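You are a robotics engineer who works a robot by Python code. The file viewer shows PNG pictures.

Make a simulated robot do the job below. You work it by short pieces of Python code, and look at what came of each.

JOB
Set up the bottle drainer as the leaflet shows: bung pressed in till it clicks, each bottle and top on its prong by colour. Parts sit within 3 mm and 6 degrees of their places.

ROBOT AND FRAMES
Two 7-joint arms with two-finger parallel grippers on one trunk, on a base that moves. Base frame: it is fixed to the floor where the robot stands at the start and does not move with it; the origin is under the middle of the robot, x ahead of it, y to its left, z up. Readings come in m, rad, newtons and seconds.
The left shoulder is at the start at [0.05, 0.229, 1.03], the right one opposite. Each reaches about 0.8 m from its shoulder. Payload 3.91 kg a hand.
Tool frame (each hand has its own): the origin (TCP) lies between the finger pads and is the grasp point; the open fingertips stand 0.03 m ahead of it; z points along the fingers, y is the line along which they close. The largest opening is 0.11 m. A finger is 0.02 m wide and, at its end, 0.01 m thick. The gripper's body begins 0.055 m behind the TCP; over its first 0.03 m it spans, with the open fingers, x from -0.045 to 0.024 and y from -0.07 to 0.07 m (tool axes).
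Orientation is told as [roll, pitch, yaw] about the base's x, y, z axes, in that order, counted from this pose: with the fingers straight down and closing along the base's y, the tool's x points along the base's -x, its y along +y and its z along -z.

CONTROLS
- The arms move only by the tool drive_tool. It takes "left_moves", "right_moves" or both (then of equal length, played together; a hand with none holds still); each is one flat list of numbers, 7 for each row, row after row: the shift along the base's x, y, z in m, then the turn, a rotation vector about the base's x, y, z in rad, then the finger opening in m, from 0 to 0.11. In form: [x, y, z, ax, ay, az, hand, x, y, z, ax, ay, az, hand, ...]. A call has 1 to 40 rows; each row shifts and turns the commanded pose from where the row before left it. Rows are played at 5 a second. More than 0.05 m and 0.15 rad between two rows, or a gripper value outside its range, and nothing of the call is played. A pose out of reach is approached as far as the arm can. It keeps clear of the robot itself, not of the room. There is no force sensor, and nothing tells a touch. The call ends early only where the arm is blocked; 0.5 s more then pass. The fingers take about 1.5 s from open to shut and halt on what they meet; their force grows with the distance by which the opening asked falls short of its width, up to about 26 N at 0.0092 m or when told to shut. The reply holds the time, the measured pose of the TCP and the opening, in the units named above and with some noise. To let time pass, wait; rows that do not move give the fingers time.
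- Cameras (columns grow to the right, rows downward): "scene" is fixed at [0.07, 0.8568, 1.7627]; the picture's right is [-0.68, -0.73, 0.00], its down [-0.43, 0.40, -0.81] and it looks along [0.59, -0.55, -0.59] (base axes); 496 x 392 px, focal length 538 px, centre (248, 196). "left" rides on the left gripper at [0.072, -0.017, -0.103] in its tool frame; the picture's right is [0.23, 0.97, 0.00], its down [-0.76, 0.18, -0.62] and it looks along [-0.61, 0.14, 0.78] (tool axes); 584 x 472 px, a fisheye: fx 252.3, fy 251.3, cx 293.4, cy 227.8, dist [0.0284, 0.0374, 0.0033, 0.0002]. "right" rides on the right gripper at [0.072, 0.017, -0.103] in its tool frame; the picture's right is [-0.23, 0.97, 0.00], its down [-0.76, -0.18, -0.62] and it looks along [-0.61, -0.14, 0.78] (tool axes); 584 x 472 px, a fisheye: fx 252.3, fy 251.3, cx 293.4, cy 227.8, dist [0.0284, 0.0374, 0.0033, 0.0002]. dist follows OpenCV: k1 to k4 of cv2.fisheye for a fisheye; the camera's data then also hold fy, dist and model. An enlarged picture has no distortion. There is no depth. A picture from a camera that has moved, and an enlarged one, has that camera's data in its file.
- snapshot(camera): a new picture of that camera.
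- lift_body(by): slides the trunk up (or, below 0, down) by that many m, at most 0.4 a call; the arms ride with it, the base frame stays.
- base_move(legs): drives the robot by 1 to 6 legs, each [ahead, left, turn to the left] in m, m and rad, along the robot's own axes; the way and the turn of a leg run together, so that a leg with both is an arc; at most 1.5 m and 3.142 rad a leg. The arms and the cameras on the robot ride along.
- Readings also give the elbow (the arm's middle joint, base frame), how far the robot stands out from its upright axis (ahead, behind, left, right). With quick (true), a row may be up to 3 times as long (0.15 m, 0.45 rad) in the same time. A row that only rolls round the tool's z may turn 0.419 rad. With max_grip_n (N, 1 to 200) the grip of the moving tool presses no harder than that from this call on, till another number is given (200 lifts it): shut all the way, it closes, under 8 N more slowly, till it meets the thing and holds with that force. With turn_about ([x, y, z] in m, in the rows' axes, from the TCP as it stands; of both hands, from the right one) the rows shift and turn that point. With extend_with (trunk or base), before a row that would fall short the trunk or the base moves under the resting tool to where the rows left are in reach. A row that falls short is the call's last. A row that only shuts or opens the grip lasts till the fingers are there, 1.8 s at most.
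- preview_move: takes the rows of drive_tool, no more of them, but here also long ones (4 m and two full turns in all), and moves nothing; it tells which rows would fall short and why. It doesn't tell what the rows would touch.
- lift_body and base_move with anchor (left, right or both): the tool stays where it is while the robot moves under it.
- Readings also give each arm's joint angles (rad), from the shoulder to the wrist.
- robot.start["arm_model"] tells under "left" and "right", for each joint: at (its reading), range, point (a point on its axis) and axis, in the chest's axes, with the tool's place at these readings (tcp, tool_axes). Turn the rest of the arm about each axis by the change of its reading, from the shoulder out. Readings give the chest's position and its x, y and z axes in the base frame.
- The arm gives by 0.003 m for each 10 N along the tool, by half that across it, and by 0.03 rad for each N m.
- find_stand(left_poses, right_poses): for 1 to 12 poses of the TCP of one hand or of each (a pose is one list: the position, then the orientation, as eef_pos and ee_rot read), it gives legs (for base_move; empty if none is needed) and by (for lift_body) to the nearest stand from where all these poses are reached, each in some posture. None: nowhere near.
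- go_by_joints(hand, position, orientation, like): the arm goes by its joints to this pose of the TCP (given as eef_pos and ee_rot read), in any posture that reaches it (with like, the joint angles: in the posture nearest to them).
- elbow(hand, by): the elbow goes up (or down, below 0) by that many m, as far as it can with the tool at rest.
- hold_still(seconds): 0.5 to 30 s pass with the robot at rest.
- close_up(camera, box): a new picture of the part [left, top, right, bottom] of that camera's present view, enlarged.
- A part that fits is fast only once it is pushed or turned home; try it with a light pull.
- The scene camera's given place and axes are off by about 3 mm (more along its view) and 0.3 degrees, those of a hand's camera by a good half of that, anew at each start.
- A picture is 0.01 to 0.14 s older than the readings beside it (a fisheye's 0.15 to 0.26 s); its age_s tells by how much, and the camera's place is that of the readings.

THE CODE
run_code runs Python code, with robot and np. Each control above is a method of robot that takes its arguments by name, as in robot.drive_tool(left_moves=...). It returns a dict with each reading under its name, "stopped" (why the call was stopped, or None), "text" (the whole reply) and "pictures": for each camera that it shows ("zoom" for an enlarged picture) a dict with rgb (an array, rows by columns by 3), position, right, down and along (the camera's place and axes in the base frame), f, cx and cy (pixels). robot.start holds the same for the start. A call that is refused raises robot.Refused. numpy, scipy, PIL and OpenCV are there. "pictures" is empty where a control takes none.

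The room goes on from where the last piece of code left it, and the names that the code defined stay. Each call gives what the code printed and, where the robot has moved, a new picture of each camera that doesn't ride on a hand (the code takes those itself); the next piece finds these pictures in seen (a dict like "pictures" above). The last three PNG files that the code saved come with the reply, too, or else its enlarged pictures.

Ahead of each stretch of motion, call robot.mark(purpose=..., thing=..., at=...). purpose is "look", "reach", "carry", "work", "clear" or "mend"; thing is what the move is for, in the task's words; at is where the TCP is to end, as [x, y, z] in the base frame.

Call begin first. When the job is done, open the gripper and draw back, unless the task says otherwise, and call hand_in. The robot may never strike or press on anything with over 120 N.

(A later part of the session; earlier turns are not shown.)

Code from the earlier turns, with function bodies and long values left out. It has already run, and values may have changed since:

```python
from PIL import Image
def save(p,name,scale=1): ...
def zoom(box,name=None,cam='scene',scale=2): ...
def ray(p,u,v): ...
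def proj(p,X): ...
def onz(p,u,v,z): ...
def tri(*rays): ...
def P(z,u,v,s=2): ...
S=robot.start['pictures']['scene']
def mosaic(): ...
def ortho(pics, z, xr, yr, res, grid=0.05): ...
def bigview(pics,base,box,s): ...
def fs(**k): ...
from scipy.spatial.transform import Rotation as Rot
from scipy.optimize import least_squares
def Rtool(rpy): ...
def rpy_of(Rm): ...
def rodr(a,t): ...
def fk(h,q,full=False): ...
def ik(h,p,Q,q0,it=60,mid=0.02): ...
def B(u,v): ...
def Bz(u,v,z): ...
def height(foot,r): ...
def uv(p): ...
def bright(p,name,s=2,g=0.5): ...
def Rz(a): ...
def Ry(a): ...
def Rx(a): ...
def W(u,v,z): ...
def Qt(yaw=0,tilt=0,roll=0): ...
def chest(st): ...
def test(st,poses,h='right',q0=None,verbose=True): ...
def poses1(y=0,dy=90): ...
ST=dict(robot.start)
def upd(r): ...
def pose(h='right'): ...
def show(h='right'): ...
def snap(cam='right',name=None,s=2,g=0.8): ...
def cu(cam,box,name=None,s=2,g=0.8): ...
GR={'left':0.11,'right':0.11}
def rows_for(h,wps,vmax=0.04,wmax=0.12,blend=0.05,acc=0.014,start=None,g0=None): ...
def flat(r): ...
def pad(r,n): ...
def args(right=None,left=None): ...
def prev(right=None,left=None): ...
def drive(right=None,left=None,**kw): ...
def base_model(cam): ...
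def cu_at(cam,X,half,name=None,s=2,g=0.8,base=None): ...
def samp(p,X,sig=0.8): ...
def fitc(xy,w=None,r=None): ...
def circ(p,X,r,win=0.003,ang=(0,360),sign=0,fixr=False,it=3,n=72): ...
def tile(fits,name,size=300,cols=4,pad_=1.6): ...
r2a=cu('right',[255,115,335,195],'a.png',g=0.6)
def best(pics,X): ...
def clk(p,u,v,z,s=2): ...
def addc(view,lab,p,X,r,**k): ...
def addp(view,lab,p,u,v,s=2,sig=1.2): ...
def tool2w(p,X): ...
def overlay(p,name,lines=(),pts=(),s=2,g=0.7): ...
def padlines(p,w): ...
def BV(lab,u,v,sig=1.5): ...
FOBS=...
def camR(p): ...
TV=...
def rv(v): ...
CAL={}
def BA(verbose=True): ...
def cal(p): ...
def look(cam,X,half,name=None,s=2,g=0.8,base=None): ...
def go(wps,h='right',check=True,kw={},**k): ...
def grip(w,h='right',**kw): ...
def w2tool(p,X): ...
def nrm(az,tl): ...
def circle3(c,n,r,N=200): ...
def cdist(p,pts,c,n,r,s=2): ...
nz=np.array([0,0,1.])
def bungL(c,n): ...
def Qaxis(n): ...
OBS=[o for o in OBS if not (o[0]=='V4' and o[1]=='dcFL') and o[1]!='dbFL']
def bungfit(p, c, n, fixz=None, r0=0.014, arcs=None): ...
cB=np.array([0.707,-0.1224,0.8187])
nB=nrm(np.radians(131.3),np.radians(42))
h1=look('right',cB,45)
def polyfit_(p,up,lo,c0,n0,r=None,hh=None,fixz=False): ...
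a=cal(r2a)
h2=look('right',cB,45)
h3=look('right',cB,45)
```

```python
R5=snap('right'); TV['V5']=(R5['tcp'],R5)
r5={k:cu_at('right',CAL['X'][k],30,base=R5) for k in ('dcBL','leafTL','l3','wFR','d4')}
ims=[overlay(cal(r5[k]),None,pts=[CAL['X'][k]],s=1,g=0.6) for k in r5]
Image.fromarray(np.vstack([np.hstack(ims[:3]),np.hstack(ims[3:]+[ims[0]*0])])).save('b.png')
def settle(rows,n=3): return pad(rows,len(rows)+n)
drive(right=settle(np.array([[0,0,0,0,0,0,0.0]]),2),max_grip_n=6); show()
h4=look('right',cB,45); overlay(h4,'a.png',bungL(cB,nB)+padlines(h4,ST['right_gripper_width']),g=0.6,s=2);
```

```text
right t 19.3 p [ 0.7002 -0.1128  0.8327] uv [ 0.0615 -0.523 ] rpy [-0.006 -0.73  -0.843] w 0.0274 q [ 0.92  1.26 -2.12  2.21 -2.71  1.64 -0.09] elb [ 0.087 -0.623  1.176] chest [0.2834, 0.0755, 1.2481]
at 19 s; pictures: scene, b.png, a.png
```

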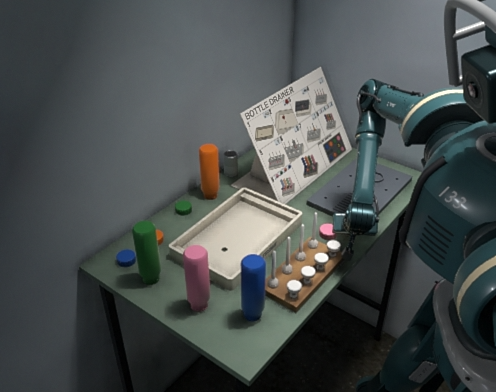

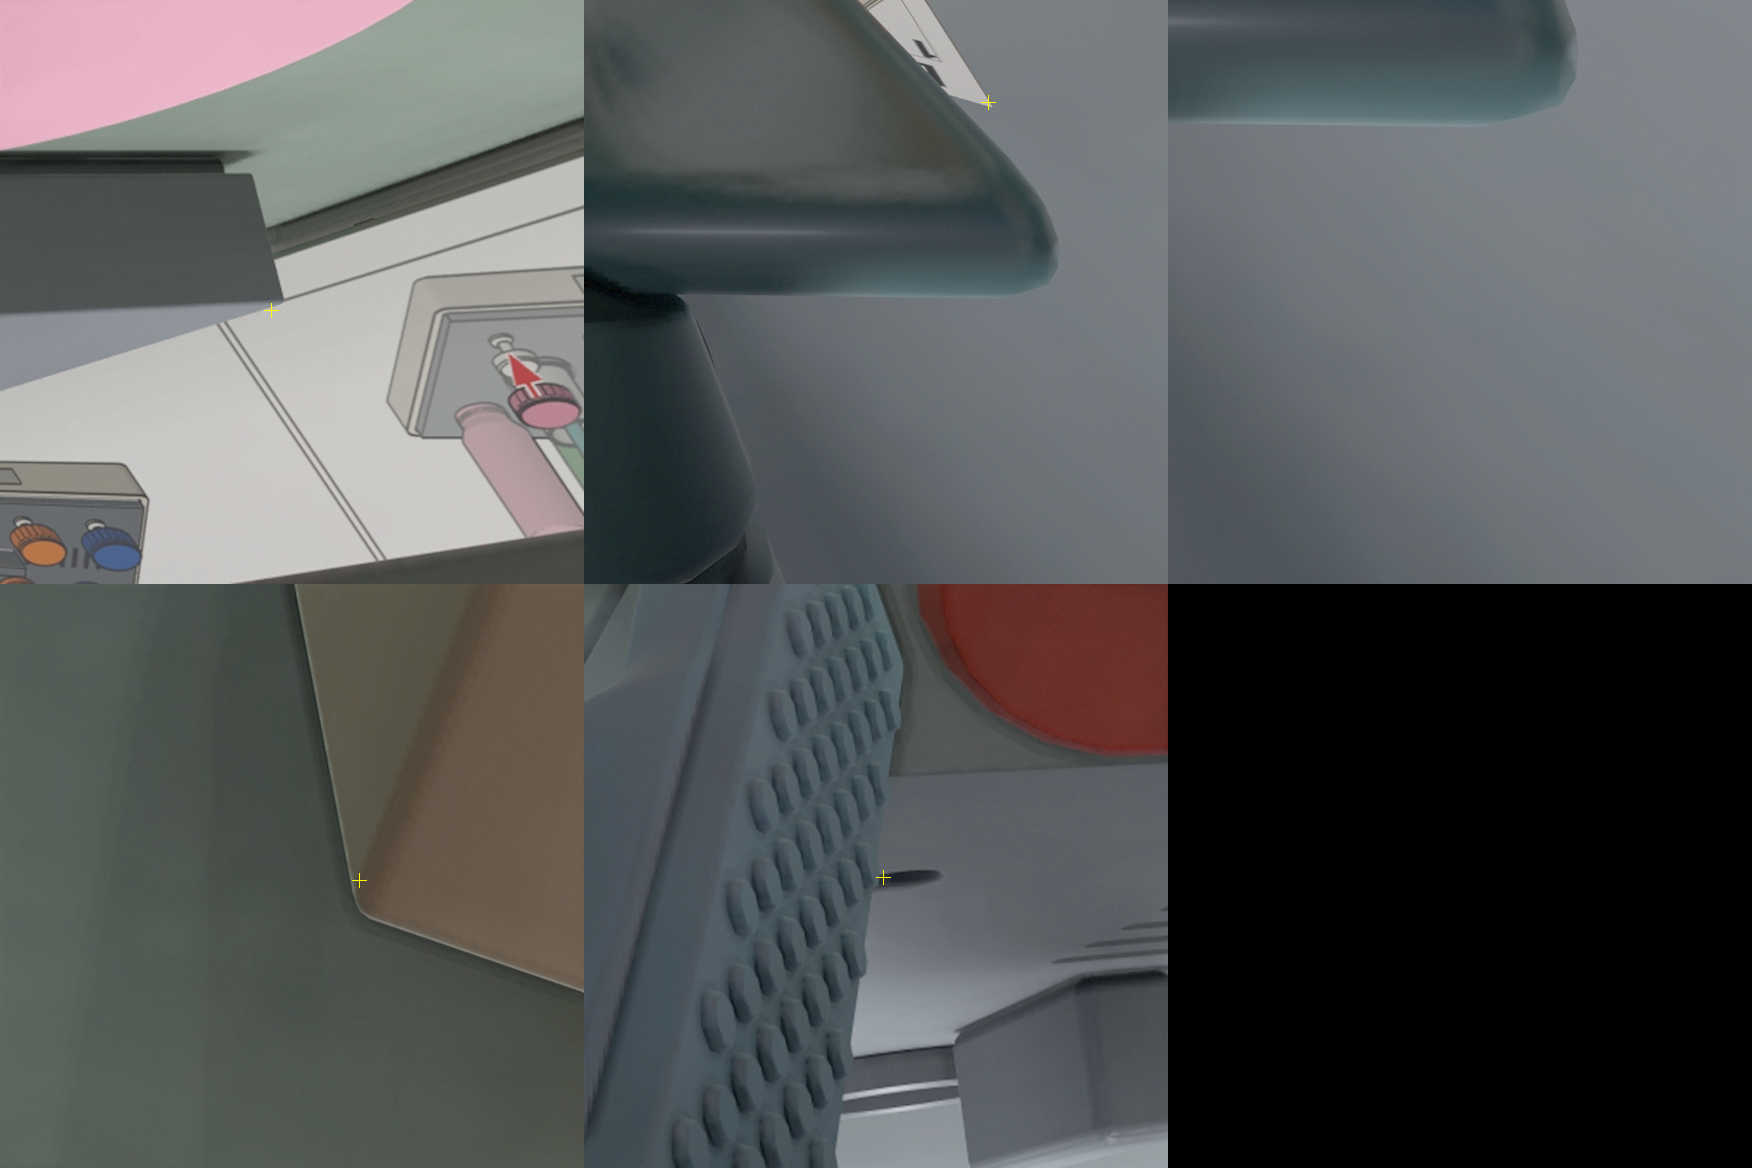

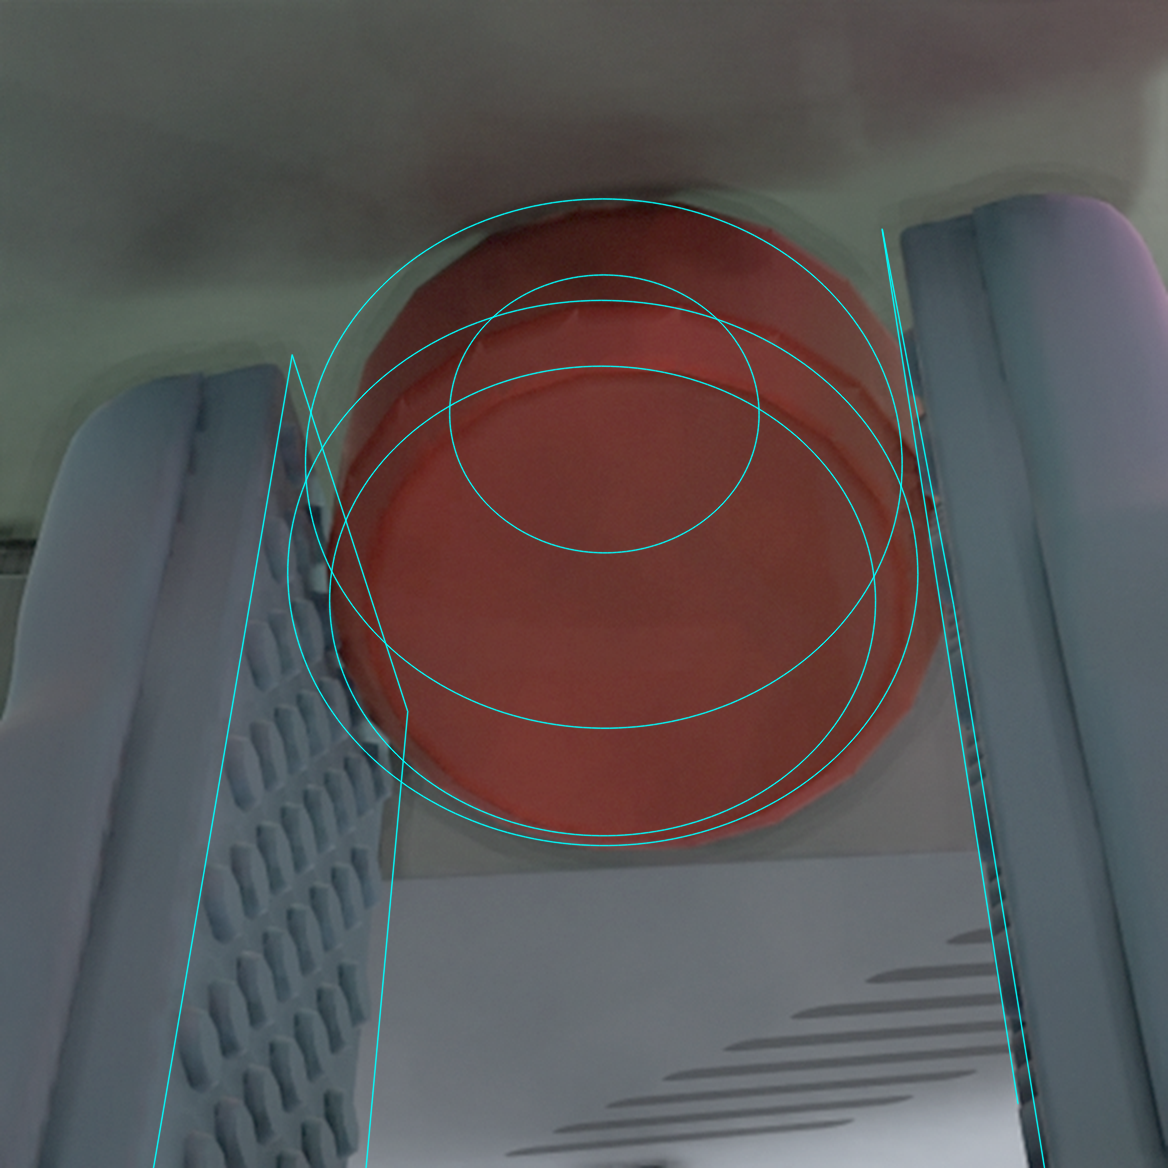

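```python
addp('V5','dcBL',r5['dcBL'],284,301,s=1,sig=2.5); addp('V5','leafTL',r5['leafTL'],991-584,106,s=1,sig=1.5); addp('V5','wFR',r5['wFR'],361,916-584,s=1,sig=8); addp('V5','d4',r5['d4'],896-584,878-584,s=1,sig=2.5)
STALE={'V1':2,'V2':6,'V4':6}
import re
def BA(verbose=True):
    mp=np.mean([Q.T@(p['position']-t) for (t,Q),p in TV.values()],0); mR=Rot.from_matrix([Q.T@camR(p) for (t,Q),p in TV.values()]).mean().as_matrix()
    views=sorted({o[0] for o in OBS if o[0]!='S'}|{o[0] for o in FOBS}); labs=sorted({o[1] for o in OBS}); 
    labs=[l for l in labs if len({o[0] for o in OBS if o[1]==l})>=2]; ob=[o for o in OBS if o[1] in labs]
    X0=np.array([tri(*[ray(o[2],*o[3]) for o in ob if o[1]==l])[0] for l in labs]); SR=camR(S); li={l:i for i,l in enumerate(labs)}
    def unpack(x):
        sc=(S['position']+x[0:3],rv(x[3:6])@SR); he=(mp+x[6:9],rv(x[9:12])@mR); fg=x[12:15]
        T={v:(TV[v][0][0]+x[15+6*i:18+6*i],rv(x[18+6*i:21+6*i])@TV[v][0][1]) for i,v in enumerate(views)}
        return sc,he,fg,T,X0+x[15+6*len(views):].reshape(-1,3)
    def pr(c,p,X):
        d=c[1].T@(X-c[0]); return np.array([p['cx']+p['f']*d[0]/d[2],p['cy']+p['f']*d[1]/d[2]])
    CR={v:camR(TV[v][1]) for v in views}
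    def res(x):
        sc,he,fg,T,X=unpack(x); cams={v:(t+Q@he[0],Q@he[1]) for v,(t,Q) in T.items()}; cams['S']=sc; r=[]
        for v,l,p,px,sg in ob: r+=list((pr(cams[v],p,X[li[l]])-px)/sg)
        for v,p,c,sx,sy,w,px,sg in FOBS:
            Xw=T[v][0]+T[v][1]@np.array([sx*(0.0095+fg[0]),sy*(w/2+0.001+fg[1]),0.0297+fg[2]])
            r+=list((pr(cams['S' if c=='s' else v],p,Xw)-(np.array(px)+0.5)/2)/(sg*(STALE.get(v,1) if c=='s' else 1)))
        r+=list(x[0:3]/0.003)+list(x[3:6]/0.004)+list(x[6:9]/0.0015)+list(x[9:12]/0.0025)+list(fg/[0.0005,0.001,0.0005])
        for i,v in enumerate(views):
            k=STALE.get(v,1)
            r+=list(x[15+6*i:18+6*i]/0.0005/k)+list(x[18+6*i:21+6*i]/0.0012/k)
            t,Q=T[v]; p=TV[v][1]; E=Q@mR@CR[v].T
            r+=list((t+Q@mp-p['position'])/0.001/k)+list(np.array([E[2,1]-E[1,2],E[0,2]-E[2,0],E[1,0]-E[0,1]])/2/0.0015/k)
        for grp in (['d%d'%i for i in range(8)]+['dcFL','dcBL'],['s%d'%i for i in range(4)],['l%d'%i for i in range(4)],['tFR','tFL','tBL','tBR'],['h%d'%i for i in range(8)]):
            zz=np.array([X[li[l],2] for l in grp if l in li])
            if len(zz)>1: r+=list((zz-zz.mean())/0.0002)
        return np.array(r)
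    s=least_squares(res,np.zeros(15+6*len(views)+3*len(labs)),x_scale=1e-3,loss='soft_l1',f_scale=2,max_nfev=25)
    sc,he,fg,T,X=unpack(s.x); CAL.update(sc=sc,he=he,T=T,X=dict(zip(labs,X)),mp=mp,mR=mR)
    sd=np.sqrt(np.diag(np.linalg.inv(s.jac.T@s.jac)))
    print('scene d',s.x[:6]*1e3,'sd',sd[:6]*1e3); print('hand d',s.x[6:12]*1e3,'sd',sd[6:12]*1e3,'he',he[0]); print('finger',fg*1e3,'rms',np.sqrt(np.mean(s.fun**2)))
    rr_=s.fun[:2*len(ob)].reshape(-1,2)
    print('big',[(o[0],o[1],np.round(e,1)) for o,e in zip(ob,rr_) if np.abs(e).max()>2.5],'fing',np.round(s.fun[2*len(ob):2*len(ob)+2*len(FOBS)],1))
    for i,v in enumerate(views): print(v,np.round(s.x[15+6*i:21+6*i]*1e3,1))
    if verbose:
        for l,x in zip(labs,X): print(l,x,uv(x))
BA(False); TH_=CAL['X']['th']; print(TH_,CAL['X']['bung'],CAL['X']['d4'])
def go(wps,h='right',check=True,kw={},wait=3,**k):
    rows,tr=rows_for(h,wps,**k)
    if check:
        t=robot.preview_move(**{h+'_moves':flat(rows)})['text']
        if 'every row is in reach' not in t: print('PREVIEW:',t); raise RuntimeError('not in reach')
    return drive(**{h:settle(rows,wait)},**kw)
robot.mark(purpose='carry',thing='bung',at=[float(TH_[0]),float(TH_[1]),0.837])
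go([dict(p=W(0.06,-0.53,0.89),Q=Qt(-55,30),v=0.025),dict(p=W(0.21,-0.51,0.94),Q=Qt(-50,0)),dict(p=W(0.29,-0.33,0.93)),dict(p=[TH_[0],TH_[1],0.90])],blend=0.06); show()
R6=snap('right','a.png',g=0.9)
```

```text
scene d [ 1.5652  2.2358  0.7308  0.2598 -3.4424 -2.135 ] sd [2.0574 2.1277 2.2277 1.3929 2.0754 1.6511]
hand d [ 0.245  -1.1752  2.7989 -0.4446 -4.272  -0.8609] sd [0.421  0.2688 0.8047 1.492  1.7104 1.5878] he [ 0.0723  0.016  -0.1011]
finger [ 0.2133  0.0648 -0.0634] rms 8.811730252279768
big [('S', 'd6', array([ 0.9, 10. ])), ('S', 'd7', array([-3.1,  2.9])), ('V0', 'dcFL', array([2.8, 0.2])), ('V1', 'tFL', array([-6.1,  0.4])), ('V1', 'tBL', array([-3.5, -0.6]))] fing [ 0.3  0.9 -0.1  0.6  0.3  0.1 -0.4  0.2 -0.2  0.2 -0.3 -1.1 -0.6 -1. ]
V0 [-0.2  0.7 -0.4  1.1  1.1  1.8]
V1 [-0.1 -2.  -1.   1.6 -0.4 -1.8]
V2 [ 0.1  2.  -0.7  0.2 -1.  -1.6]
V4 [ 0.8 -0.8  0.8 -1.8  1.8  5.7]
V5 [-0.6 -0.3  0.5 -0.8 -1.1 -2.6]
[0.8951 0.1715 0.8065] [ 0.6733 -0.0982  0.8204] [ 0.7279 -0.2022  0.8219]
right t 23.2 p [0.8954 0.1718 0.8985] uv [ 0.298  -0.2716] rpy [-0.004  0.002 -0.724] w 0.0274 q [ 1.31  0.92 -1.68  1.35 -1.66  1.23 -1.19] elb [ 0.149 -0.509  1.196] chest [0.2835, 0.0756, 1.2486]
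at 23 s; pictures: scene, a.png
```

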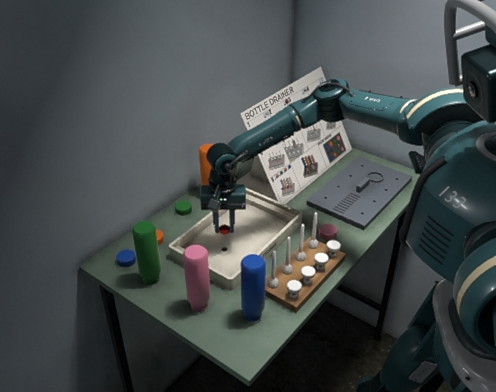

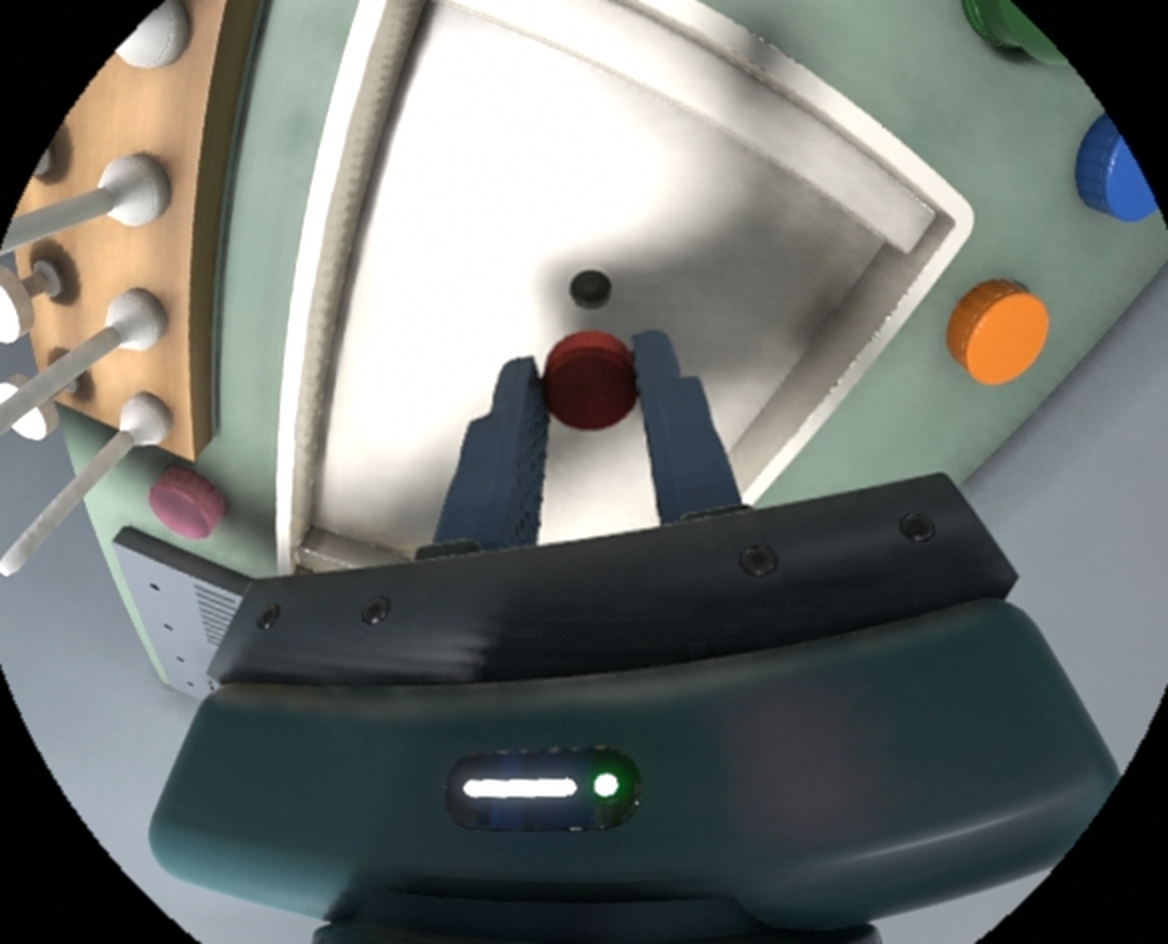

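```python
_ls=least_squares
def least_squares(f,x0,**k):
    if k.get('loss')=='soft_l1':
        k2={a:b for a,b in k.items() if a not in ('loss','f_scale')}; x0=_ls(f,x0,**k2).x
    return _ls(f,x0,**k)
BA(False)
TV['V6']=(R6['tcp'],R6); fits=[]
h6=cu('right',[250,125,340,220],'a.png',g=0.6)
addc('V6','th',h6,onz(h6,*proj(h6,onz(R6,295,144,0.807)),0.807),0.0085,sign=1)
for lab,(u,v) in dict(d4=(155,587),d5=(168,627),d6=(180,659)).items():
    X=onz(R6,u/2,v/2,0.82); addc('V6',lab,cu_at('right',X,25,base=R6),X,0.0047,sign=1,win=0.004)
s6=look('scene',tool2w(R6,[0,0,0.04]),28,'b.png',g=0.6)
r6={k:cu_at('right',CAL['X'][k],25,base=R6) for k in ('tBL','tFR','dcFL','l2')}
ims=[overlay(cal(r6[k]),None,pts=[CAL['X'][k]],s=1,g=0.9) for k in r6]
Image.fromarray(np.vstack([np.hstack(ims[:2]),np.hstack(ims[2:])])).save('c.png')
print([(l,f['r'],f['res']) for l,f in fits])
```

```text
scene d [-0.4251  4.0602  2.0346 -2.0283 -1.541   1.3134] sd [1.9143 2.0815 2.2096 1.3386 1.9547 1.6279]
hand d [-0.1542 -1.361   2.8128  0.0074 -2.0135 -4.0149] sd [0.3894 0.2692 0.7572 1.4436 1.4986 1.6019] he [ 0.0719  0.0159 -0.1011]
finger [ 0.2108 -0.0051 -0.1127] rms 0.443863972484661
big [] fing [ 0.3  0.3 -0.3  0.3  0.3  0.2  0.  -0.   0.2  0.1 -0.2 -0.7 -0.6 -0.6]
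V0 [ 0.1 -0.   0.3  0.6  0.2  0.8]
V1 [-0.4 -0.4 -0.5  0.9  1.2  0.3]
V2 [ 0.3  0.4  0.3  2.7 -3.6 -0.3]
V4 [ 1.4 -0.4  0.6 -1.2  5.5  7.7]
V5 [ 0.1 -0.3 -0.2 -0.6 -0.2 -1.6]
[('V6:th', np.float64(0.007380728972791259), 0.00024106230734336062), ('V6:d4', np.float64(0.004485378330972207), 0.00013377513647883912), ('V6:d5', np.float64(0.004431579844304576), 0.0001312041549096075), ('V6:d6', np.float64(0.0044988814462267246), 0.00014977151502019743)]
at 23 s; pictures: a.png, b.png, c.png
```

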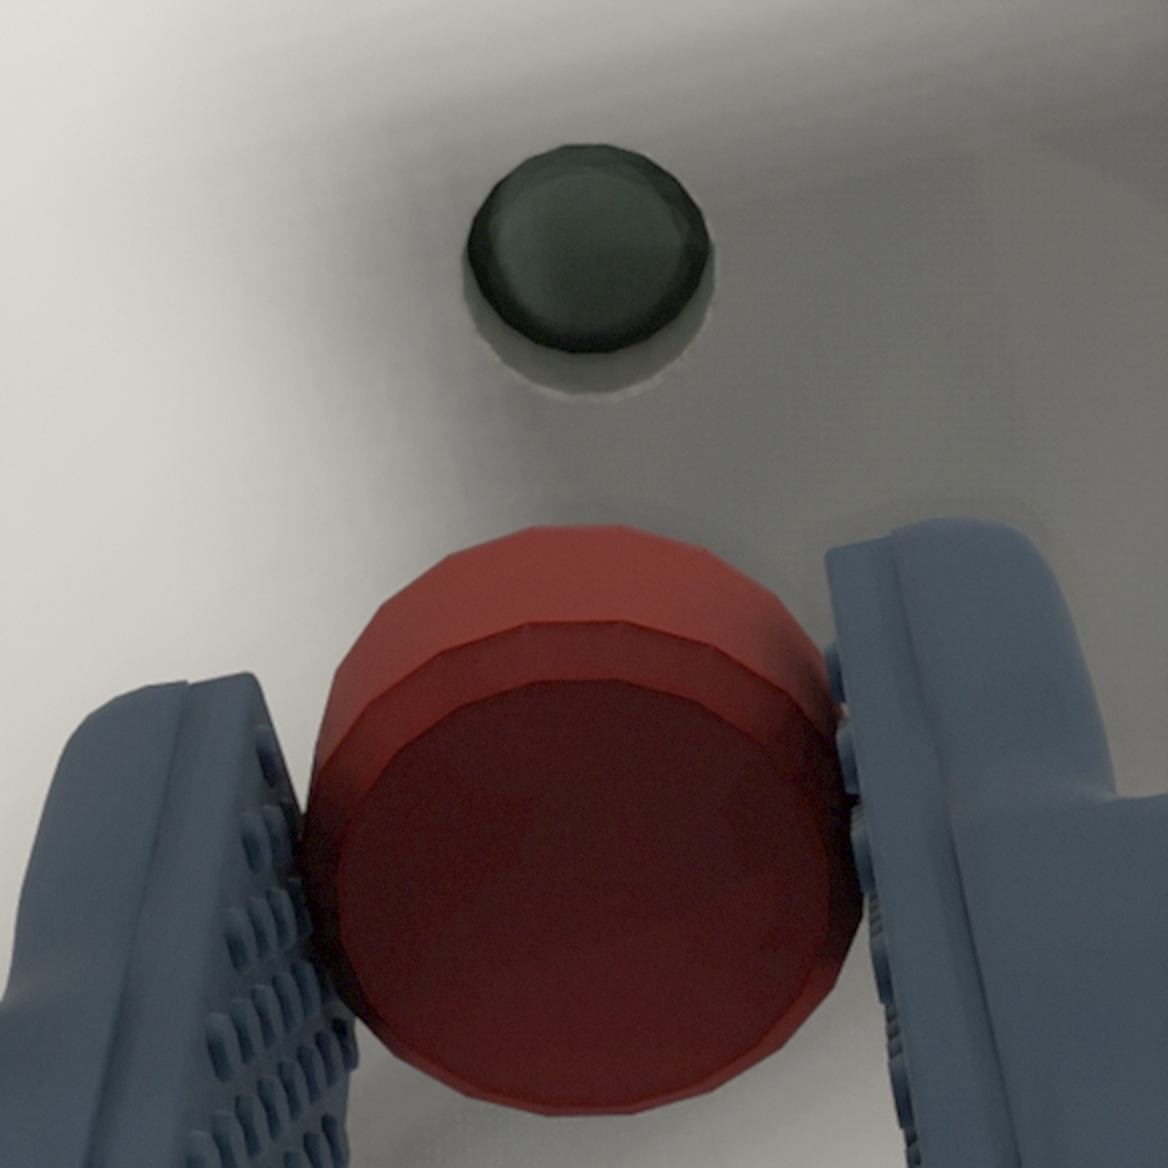

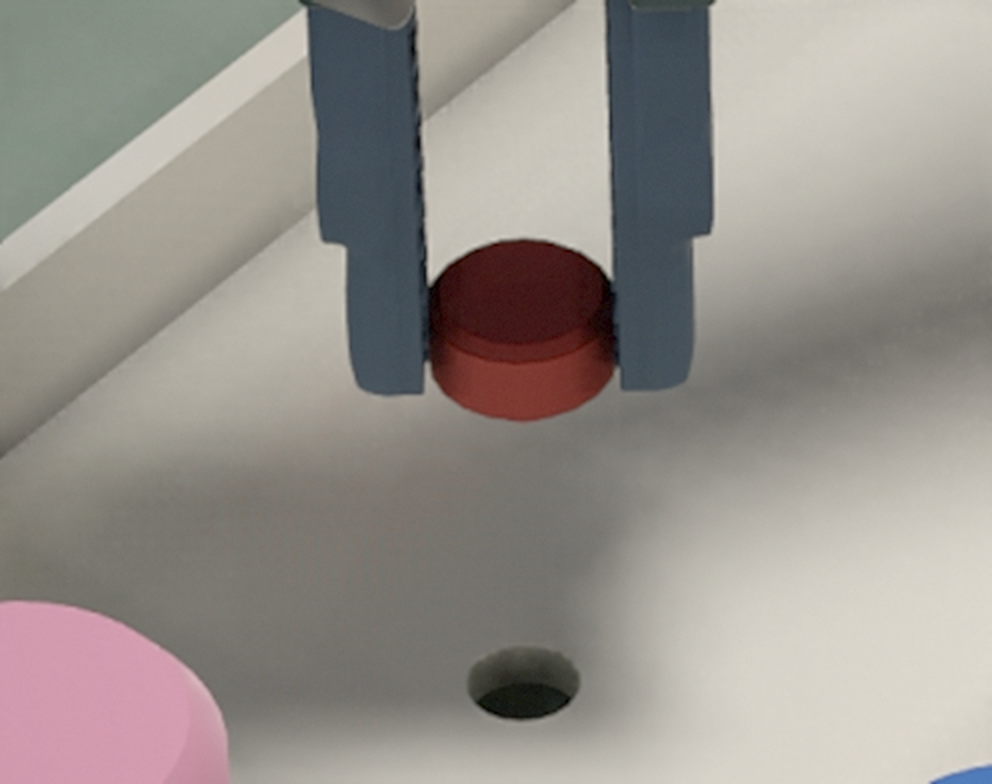

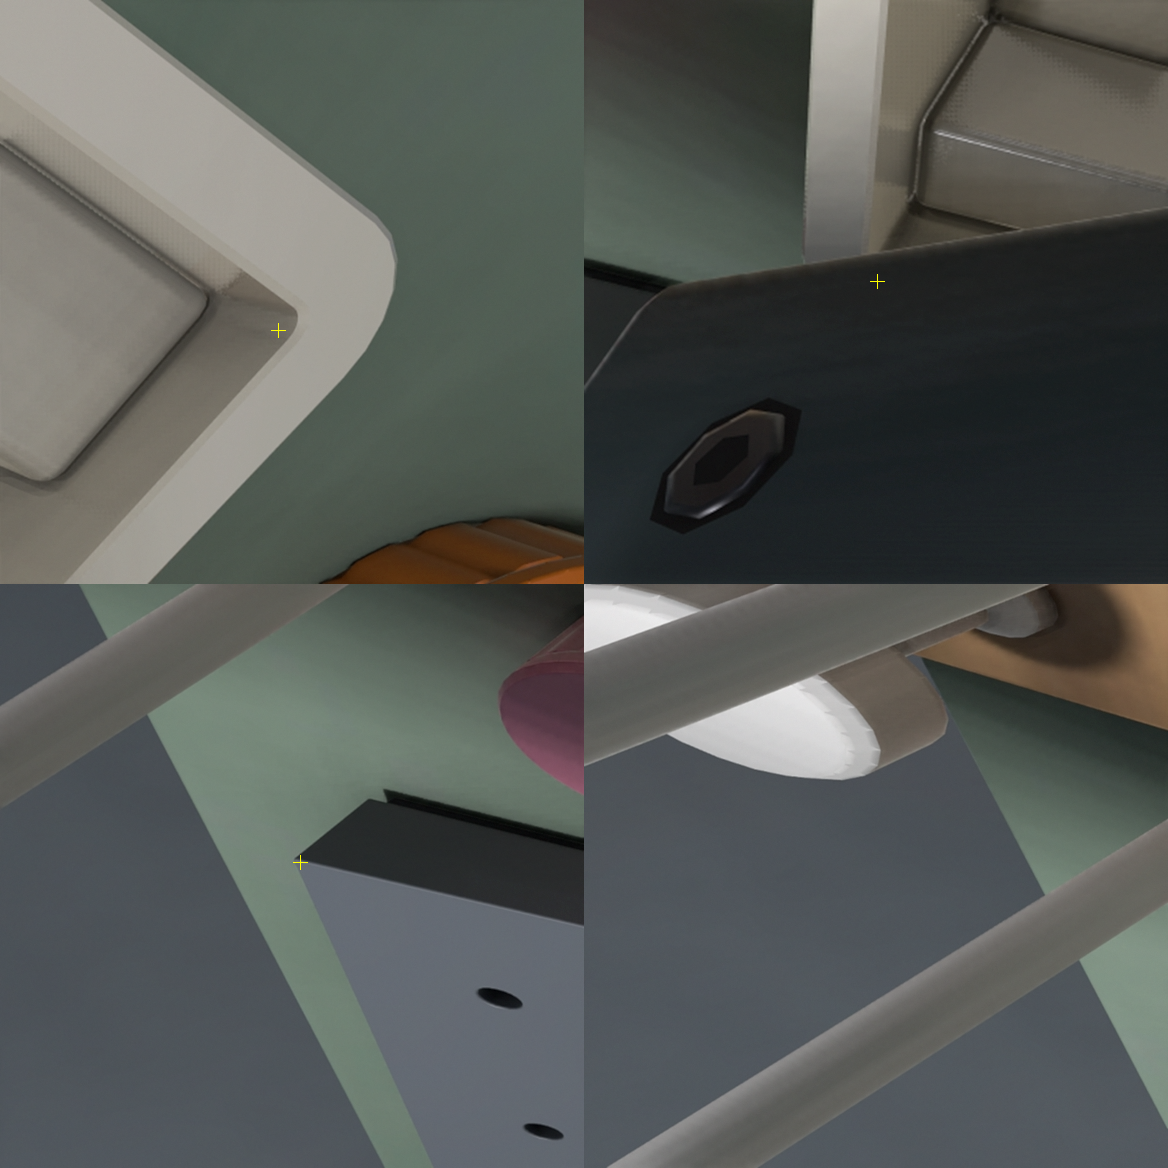

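```python
OBS=[o for o in OBS if not (o[0]=='V6' and o[1]=='th')]
OBS=[(o[0],o[1],o[2],o[3],o[4]*3) if o[1] in ('tFR','tFL','tBL','tBR') else o for o in OBS]
addp('V6','th',h6,589.5,270.5,sig=1.0); addp('V6','dcFL',r6['dcFL'],294,859-584,s=1,sig=1.5)
s6r=s6['_raw']; fits=[]
addc('S','th',s6r,clk(s6r,524,682,0.807),0.0085,sign=1,win=0.0015)
FOBS+=[('V6',s6r,'s',1,1,0.0274,(423,393),2),('V6',s6r,'s',1,-1,0.0274,(622,389),2),('V6',h6,'h',1,1,0.0274,(828,552),1.5),('V6',h6,'h',1,-1,0.0274,(250,673),1.5)]
addp('V6','hb',h6,584,886,sig=3); addp('S','hb',s6r,523,292,sig=1.5)
BA(False)
for k in ('th','hb','d4','bung','s0','l0'): print(k,CAL['X'][k],uv(CAL['X'][k]))
h=cal(h6); t,Q=CAL['T']['V6']; print('tcp',t,h['tcp'][0],'hb in tool',Q.T@(CAL['X']['hb']-t))
x=polyfit_(h,{-k:v for k,v in zip(range(-3,4),[(315,770),(367,705),(442,653),(530,622),(623,620),(710,645),(785,693)])},{-k:v for k,v in zip(range(-3,4),[(335,680),(381,605),(450,555),(534,526),(620,526),(704,548),(773,594)])},CAL['X']['hb'],nrm(0,0.05),r=0.014,hh=0.0125)
n=nrm(x[3],x[4]); print(x[:3],w2tool(h,x[:3]),n)
overlay(cal(s6r),'a.png',bungL(CAL['X']['hb'],nz)+[circle3(CAL['X']['th'],nz,0.0085)],s=2,g=0.6)
overlay(h,'b.png',bungL(CAL['X']['hb'],nz)+[circle3(CAL['X']['th'],nz,0.0085),circle3(CAL['X']['th']-[0,0,0.006],nz,0.0085)],s=2,g=0.6);
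```

```text
scene d [-0.537   3.825   2.8381 -2.3984  0.2766  3.2146] sd [1.8203 1.6872 2.0756 1.1769 1.6344 1.335 ]
hand d [-0.1482 -1.2867  2.8051 -0.3197 -2.2283 -5.7351] sd [0.3185 0.1838 0.6265 1.1281 1.1977 1.2452] he [ 0.0718  0.0156 -0.101 ]
finger [ 0.1985 -0.0998 -0.2988] rms 0.44184051836727517
big [] fing [ 0.4  0.1 -0.2  0.2  0.1  0.3  0.1 -0.   0.2  0.1 -0.2 -0.5 -0.7 -0.5  0.1  0.1  0.5  0.2  0.1 -0.1 -0.   0. ]
V0 [-0.  -0.   0.2  0.4  0.5  0.9]
V1 [-0.8 -0.1 -0.2  0.5  1.9  0.4]
V2 [ 0.4  0.9  0.2  1.7 -3.  -0.2]
V4 [ 1.5 -0.   0.5 -1.3  5.6  7.8]
V5 [ 0.2  0.1 -0.3 -0.7 -0.  -1.6]
V6 [-0.  -0.8  0.   0.2 -1.1 -0.3]
th [0.8935 0.1747 0.8073] [ 0.2965 -0.2684]
hb [0.8951 0.1714 0.8801] [ 0.2976 -0.2719]
d4 [ 0.7305 -0.2039  0.8206] [ 0.0775 -0.6177]
bung [ 0.6746 -0.0992  0.8195] [ 0.0383 -0.5056]
s0 [0.6447 0.1744 0.8589] [ 0.0506 -0.2306]
l0 [0.7033 0.1843 0.933 ] [ 0.1101 -0.2299]
tcp [0.8954 0.171  0.8985] [0.8953 0.1715 0.8984] hb in tool [0.0004 0.0002 0.0184]
[ 0.8959  0.1708  0.8788 -0.7816 -0.0134  0.1872  0.      0.    ] rms 1.077483465559583
[0.8959 0.1708 0.8788] [-0.001  -0.      0.0196] [-0.0095  0.0094  0.9999]
at 23 s; pictures: a.png, b.png
```

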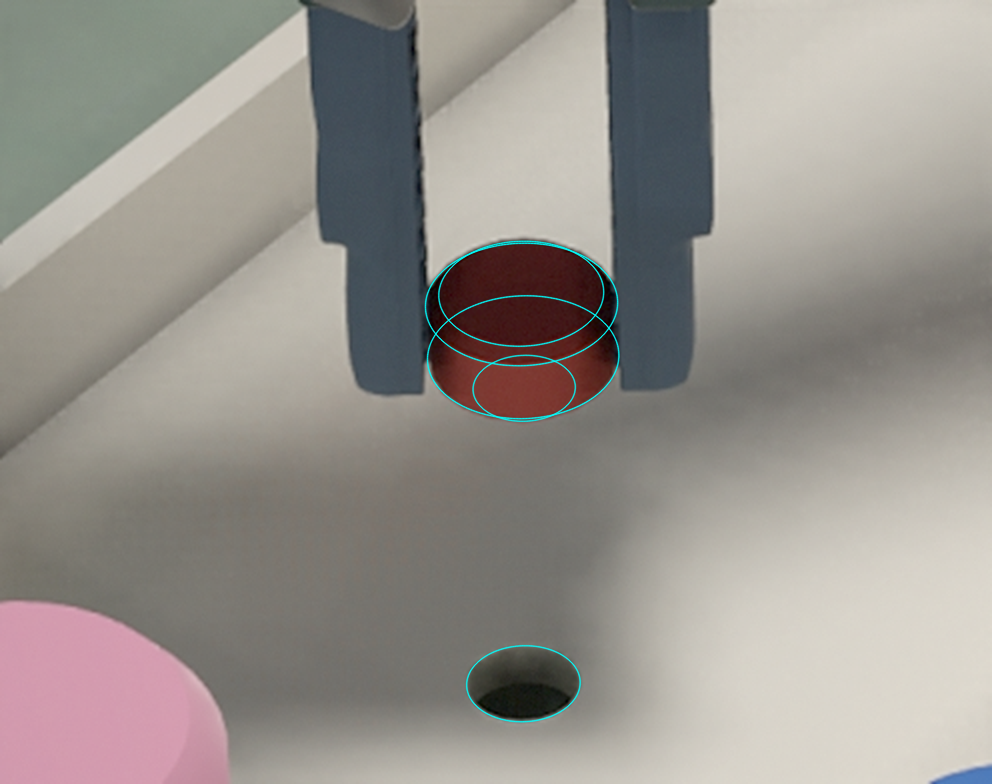

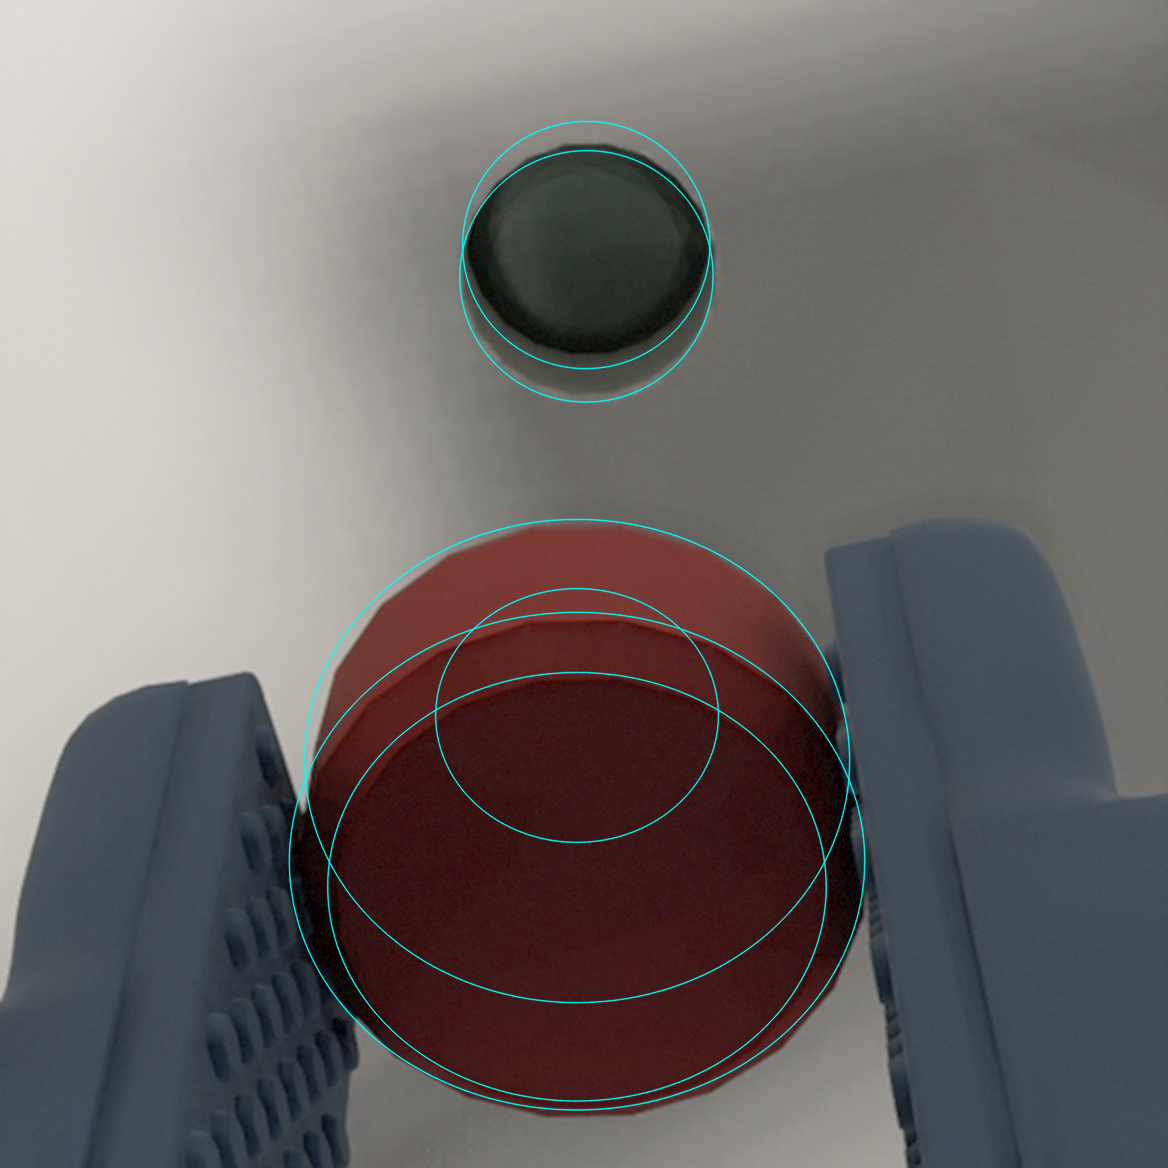

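```python
TH_=CAL['X']['th'].copy(); HB=np.array([0.0,0.0001,0.019])
t6=CAL['T']['V6'][0]; hbw=np.array([0.8953,0.1712,0.8795])
p,Q=pose(); d=np.r_[TH_[:2]-hbw[:2],-0.049]
go([dict(p=p+d,Q=Qt(-50),v=0.02)]); show()
s7=look('scene',TH_+[0,0,0.01],22); h7=look('right',TH_+[0,0,0.02],45)
bw=tool2w(h7,HB); print(bw,TH_)
Ls=bungL(bw,nz)+[circle3(TH_,nz,0.0085)]
overlay(s7,'a.png',Ls,g=0.6); overlay(h7,'b.png',Ls,g=0.6,s=1.5);
```

```text
right t 24.7 p [0.8938 0.1753 0.8504] uv [ 0.2969 -0.2679] rpy [ 0.004  0.003 -0.717] w 0.0274 q [ 1.22  0.85 -1.7   1.26 -1.68  1.12 -1.22] elb [ 0.145 -0.495  1.173] chest [0.2835, 0.0755, 1.2486]
[0.8938 0.1754 0.8316] [0.8935 0.1747 0.8073]
at 25 s; pictures: scene, a.png, b.png
```

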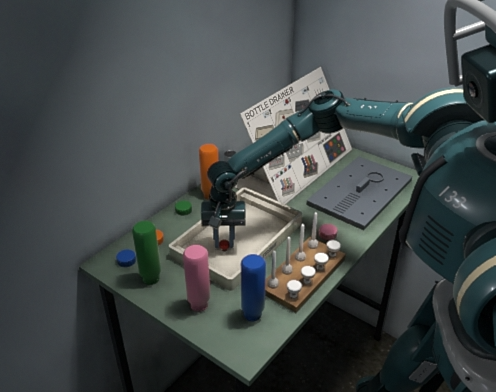

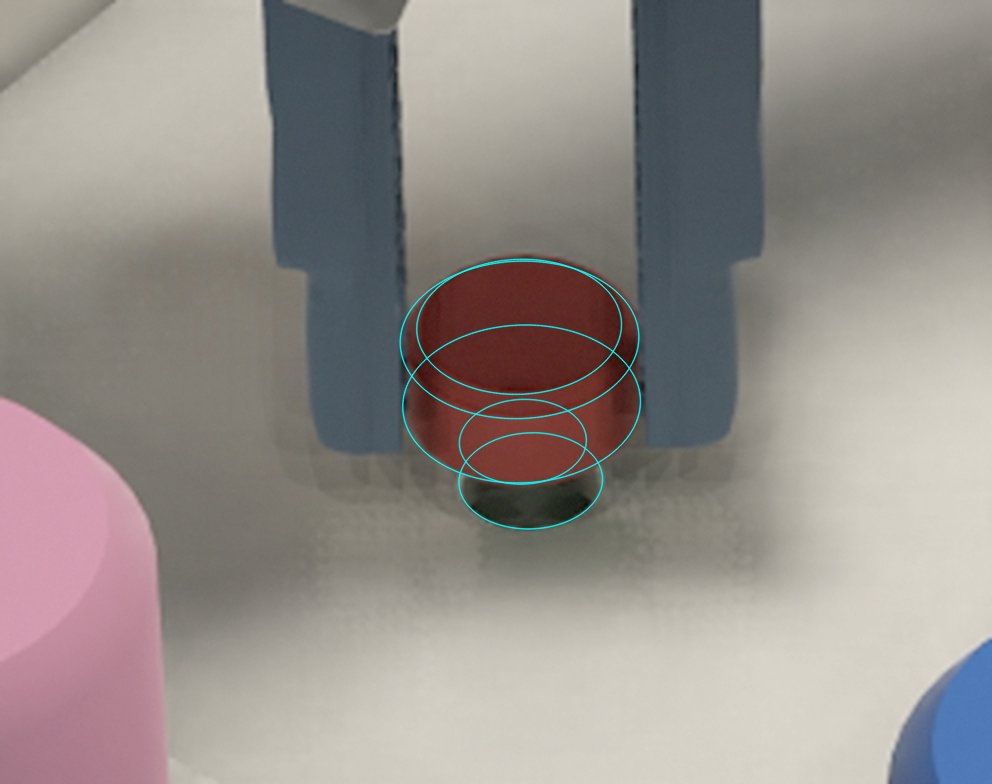

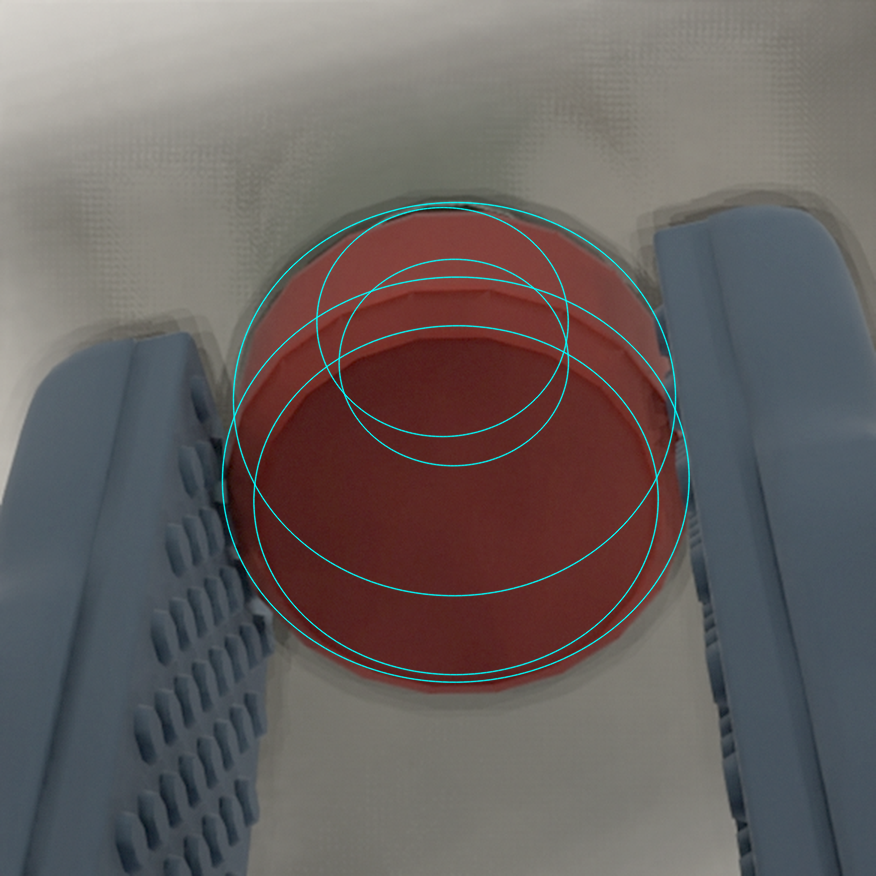

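```python
robot.mark(purpose='work',thing='bung',at=[float(TH_[0]),float(TH_[1]),0.8375])
p,Q=pose(); z0=p[2]
go([dict(p=p+[-0.0005,-0.0002,-0.004],v=0.004),dict(p=p+[-0.0005,-0.0002,-0.0145],v=0.003)],blend=0,kw=dict(max_grip_n=12)); show(); print('went',ST['right_eef_pos'][2]-z0)
s7=look('scene',TH_+[0,0,0.01],22); h7=look('right',TH_+[0,0,0.02],45)
Ls=bungL(TH_+[0,0,0.0122],nz)[:3]
overlay(s7,'a.png',Ls,g=0.6); overlay(h7,'b.png',Ls,g=0.6,s=1.5);
```

```text
right t 26.4 p [0.8941 0.1753 0.8401] uv [ 0.2972 -0.2679] rpy [ 0.005  0.001 -0.717] w 0.0269 q [ 1.2   0.84 -1.7   1.23 -1.68  1.11 -1.23] elb [ 0.142 -0.488  1.163] chest [0.2838, 0.0743, 1.2494]
went -0.010300000000000087
at 26 s; pictures: scene, a.png, b.png
```

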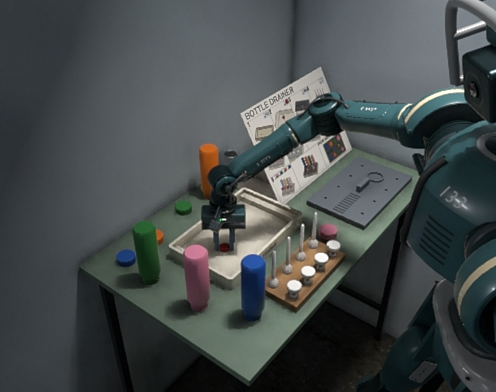

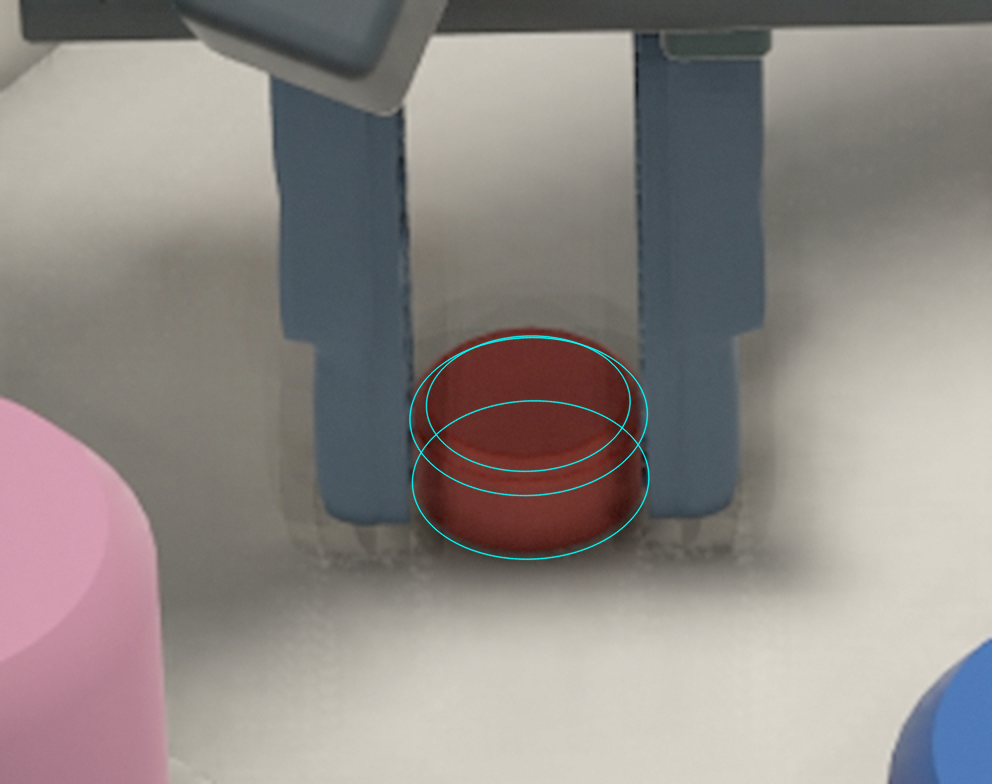

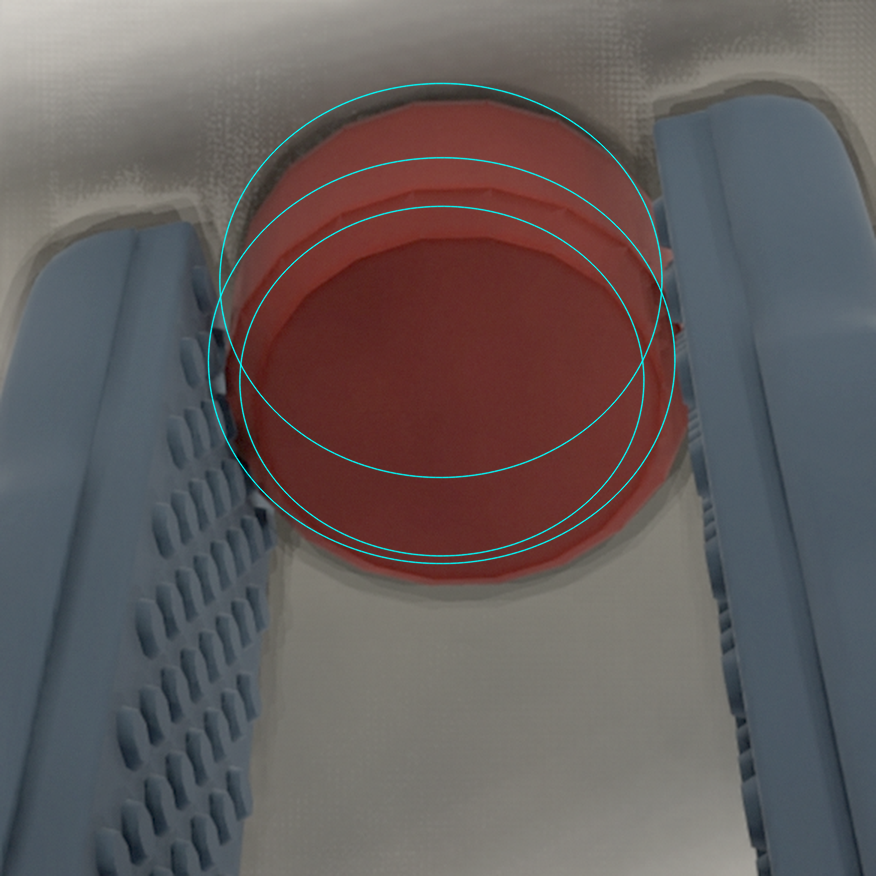

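```python
def nudge(d,n=3,wait=3,g=None,rot=(0,0,0),**kw):
    g=GR['right'] if g is None else g
    return drive(right=settle(np.tile(np.r_[np.array(d)/n,np.array(rot)/n,g],(n,1)),wait),**kw)
nudge([0,0,-0.004],n=3,max_grip_n=16); show()
s7=look('scene',TH_+[0,0,0.01],22); h7=look('right',TH_+[0,0,0.02],45)
overlay(s7,'a.png',Ls,g=0.6); overlay(h7,'b.png',Ls,g=0.6,s=1.5);
```

```text
right t 27.7 p [0.8933 0.1743 0.8408] uv [ 0.2963 -0.2688] rpy [ 0.007 -0.002 -0.716] w 0.0268 q [ 1.2   0.83 -1.7   1.23 -1.69  1.1  -1.22] elb [ 0.142 -0.488  1.163] chest [0.2834, 0.0742, 1.2495]
at 28 s; pictures: scene, a.png, b.png
```

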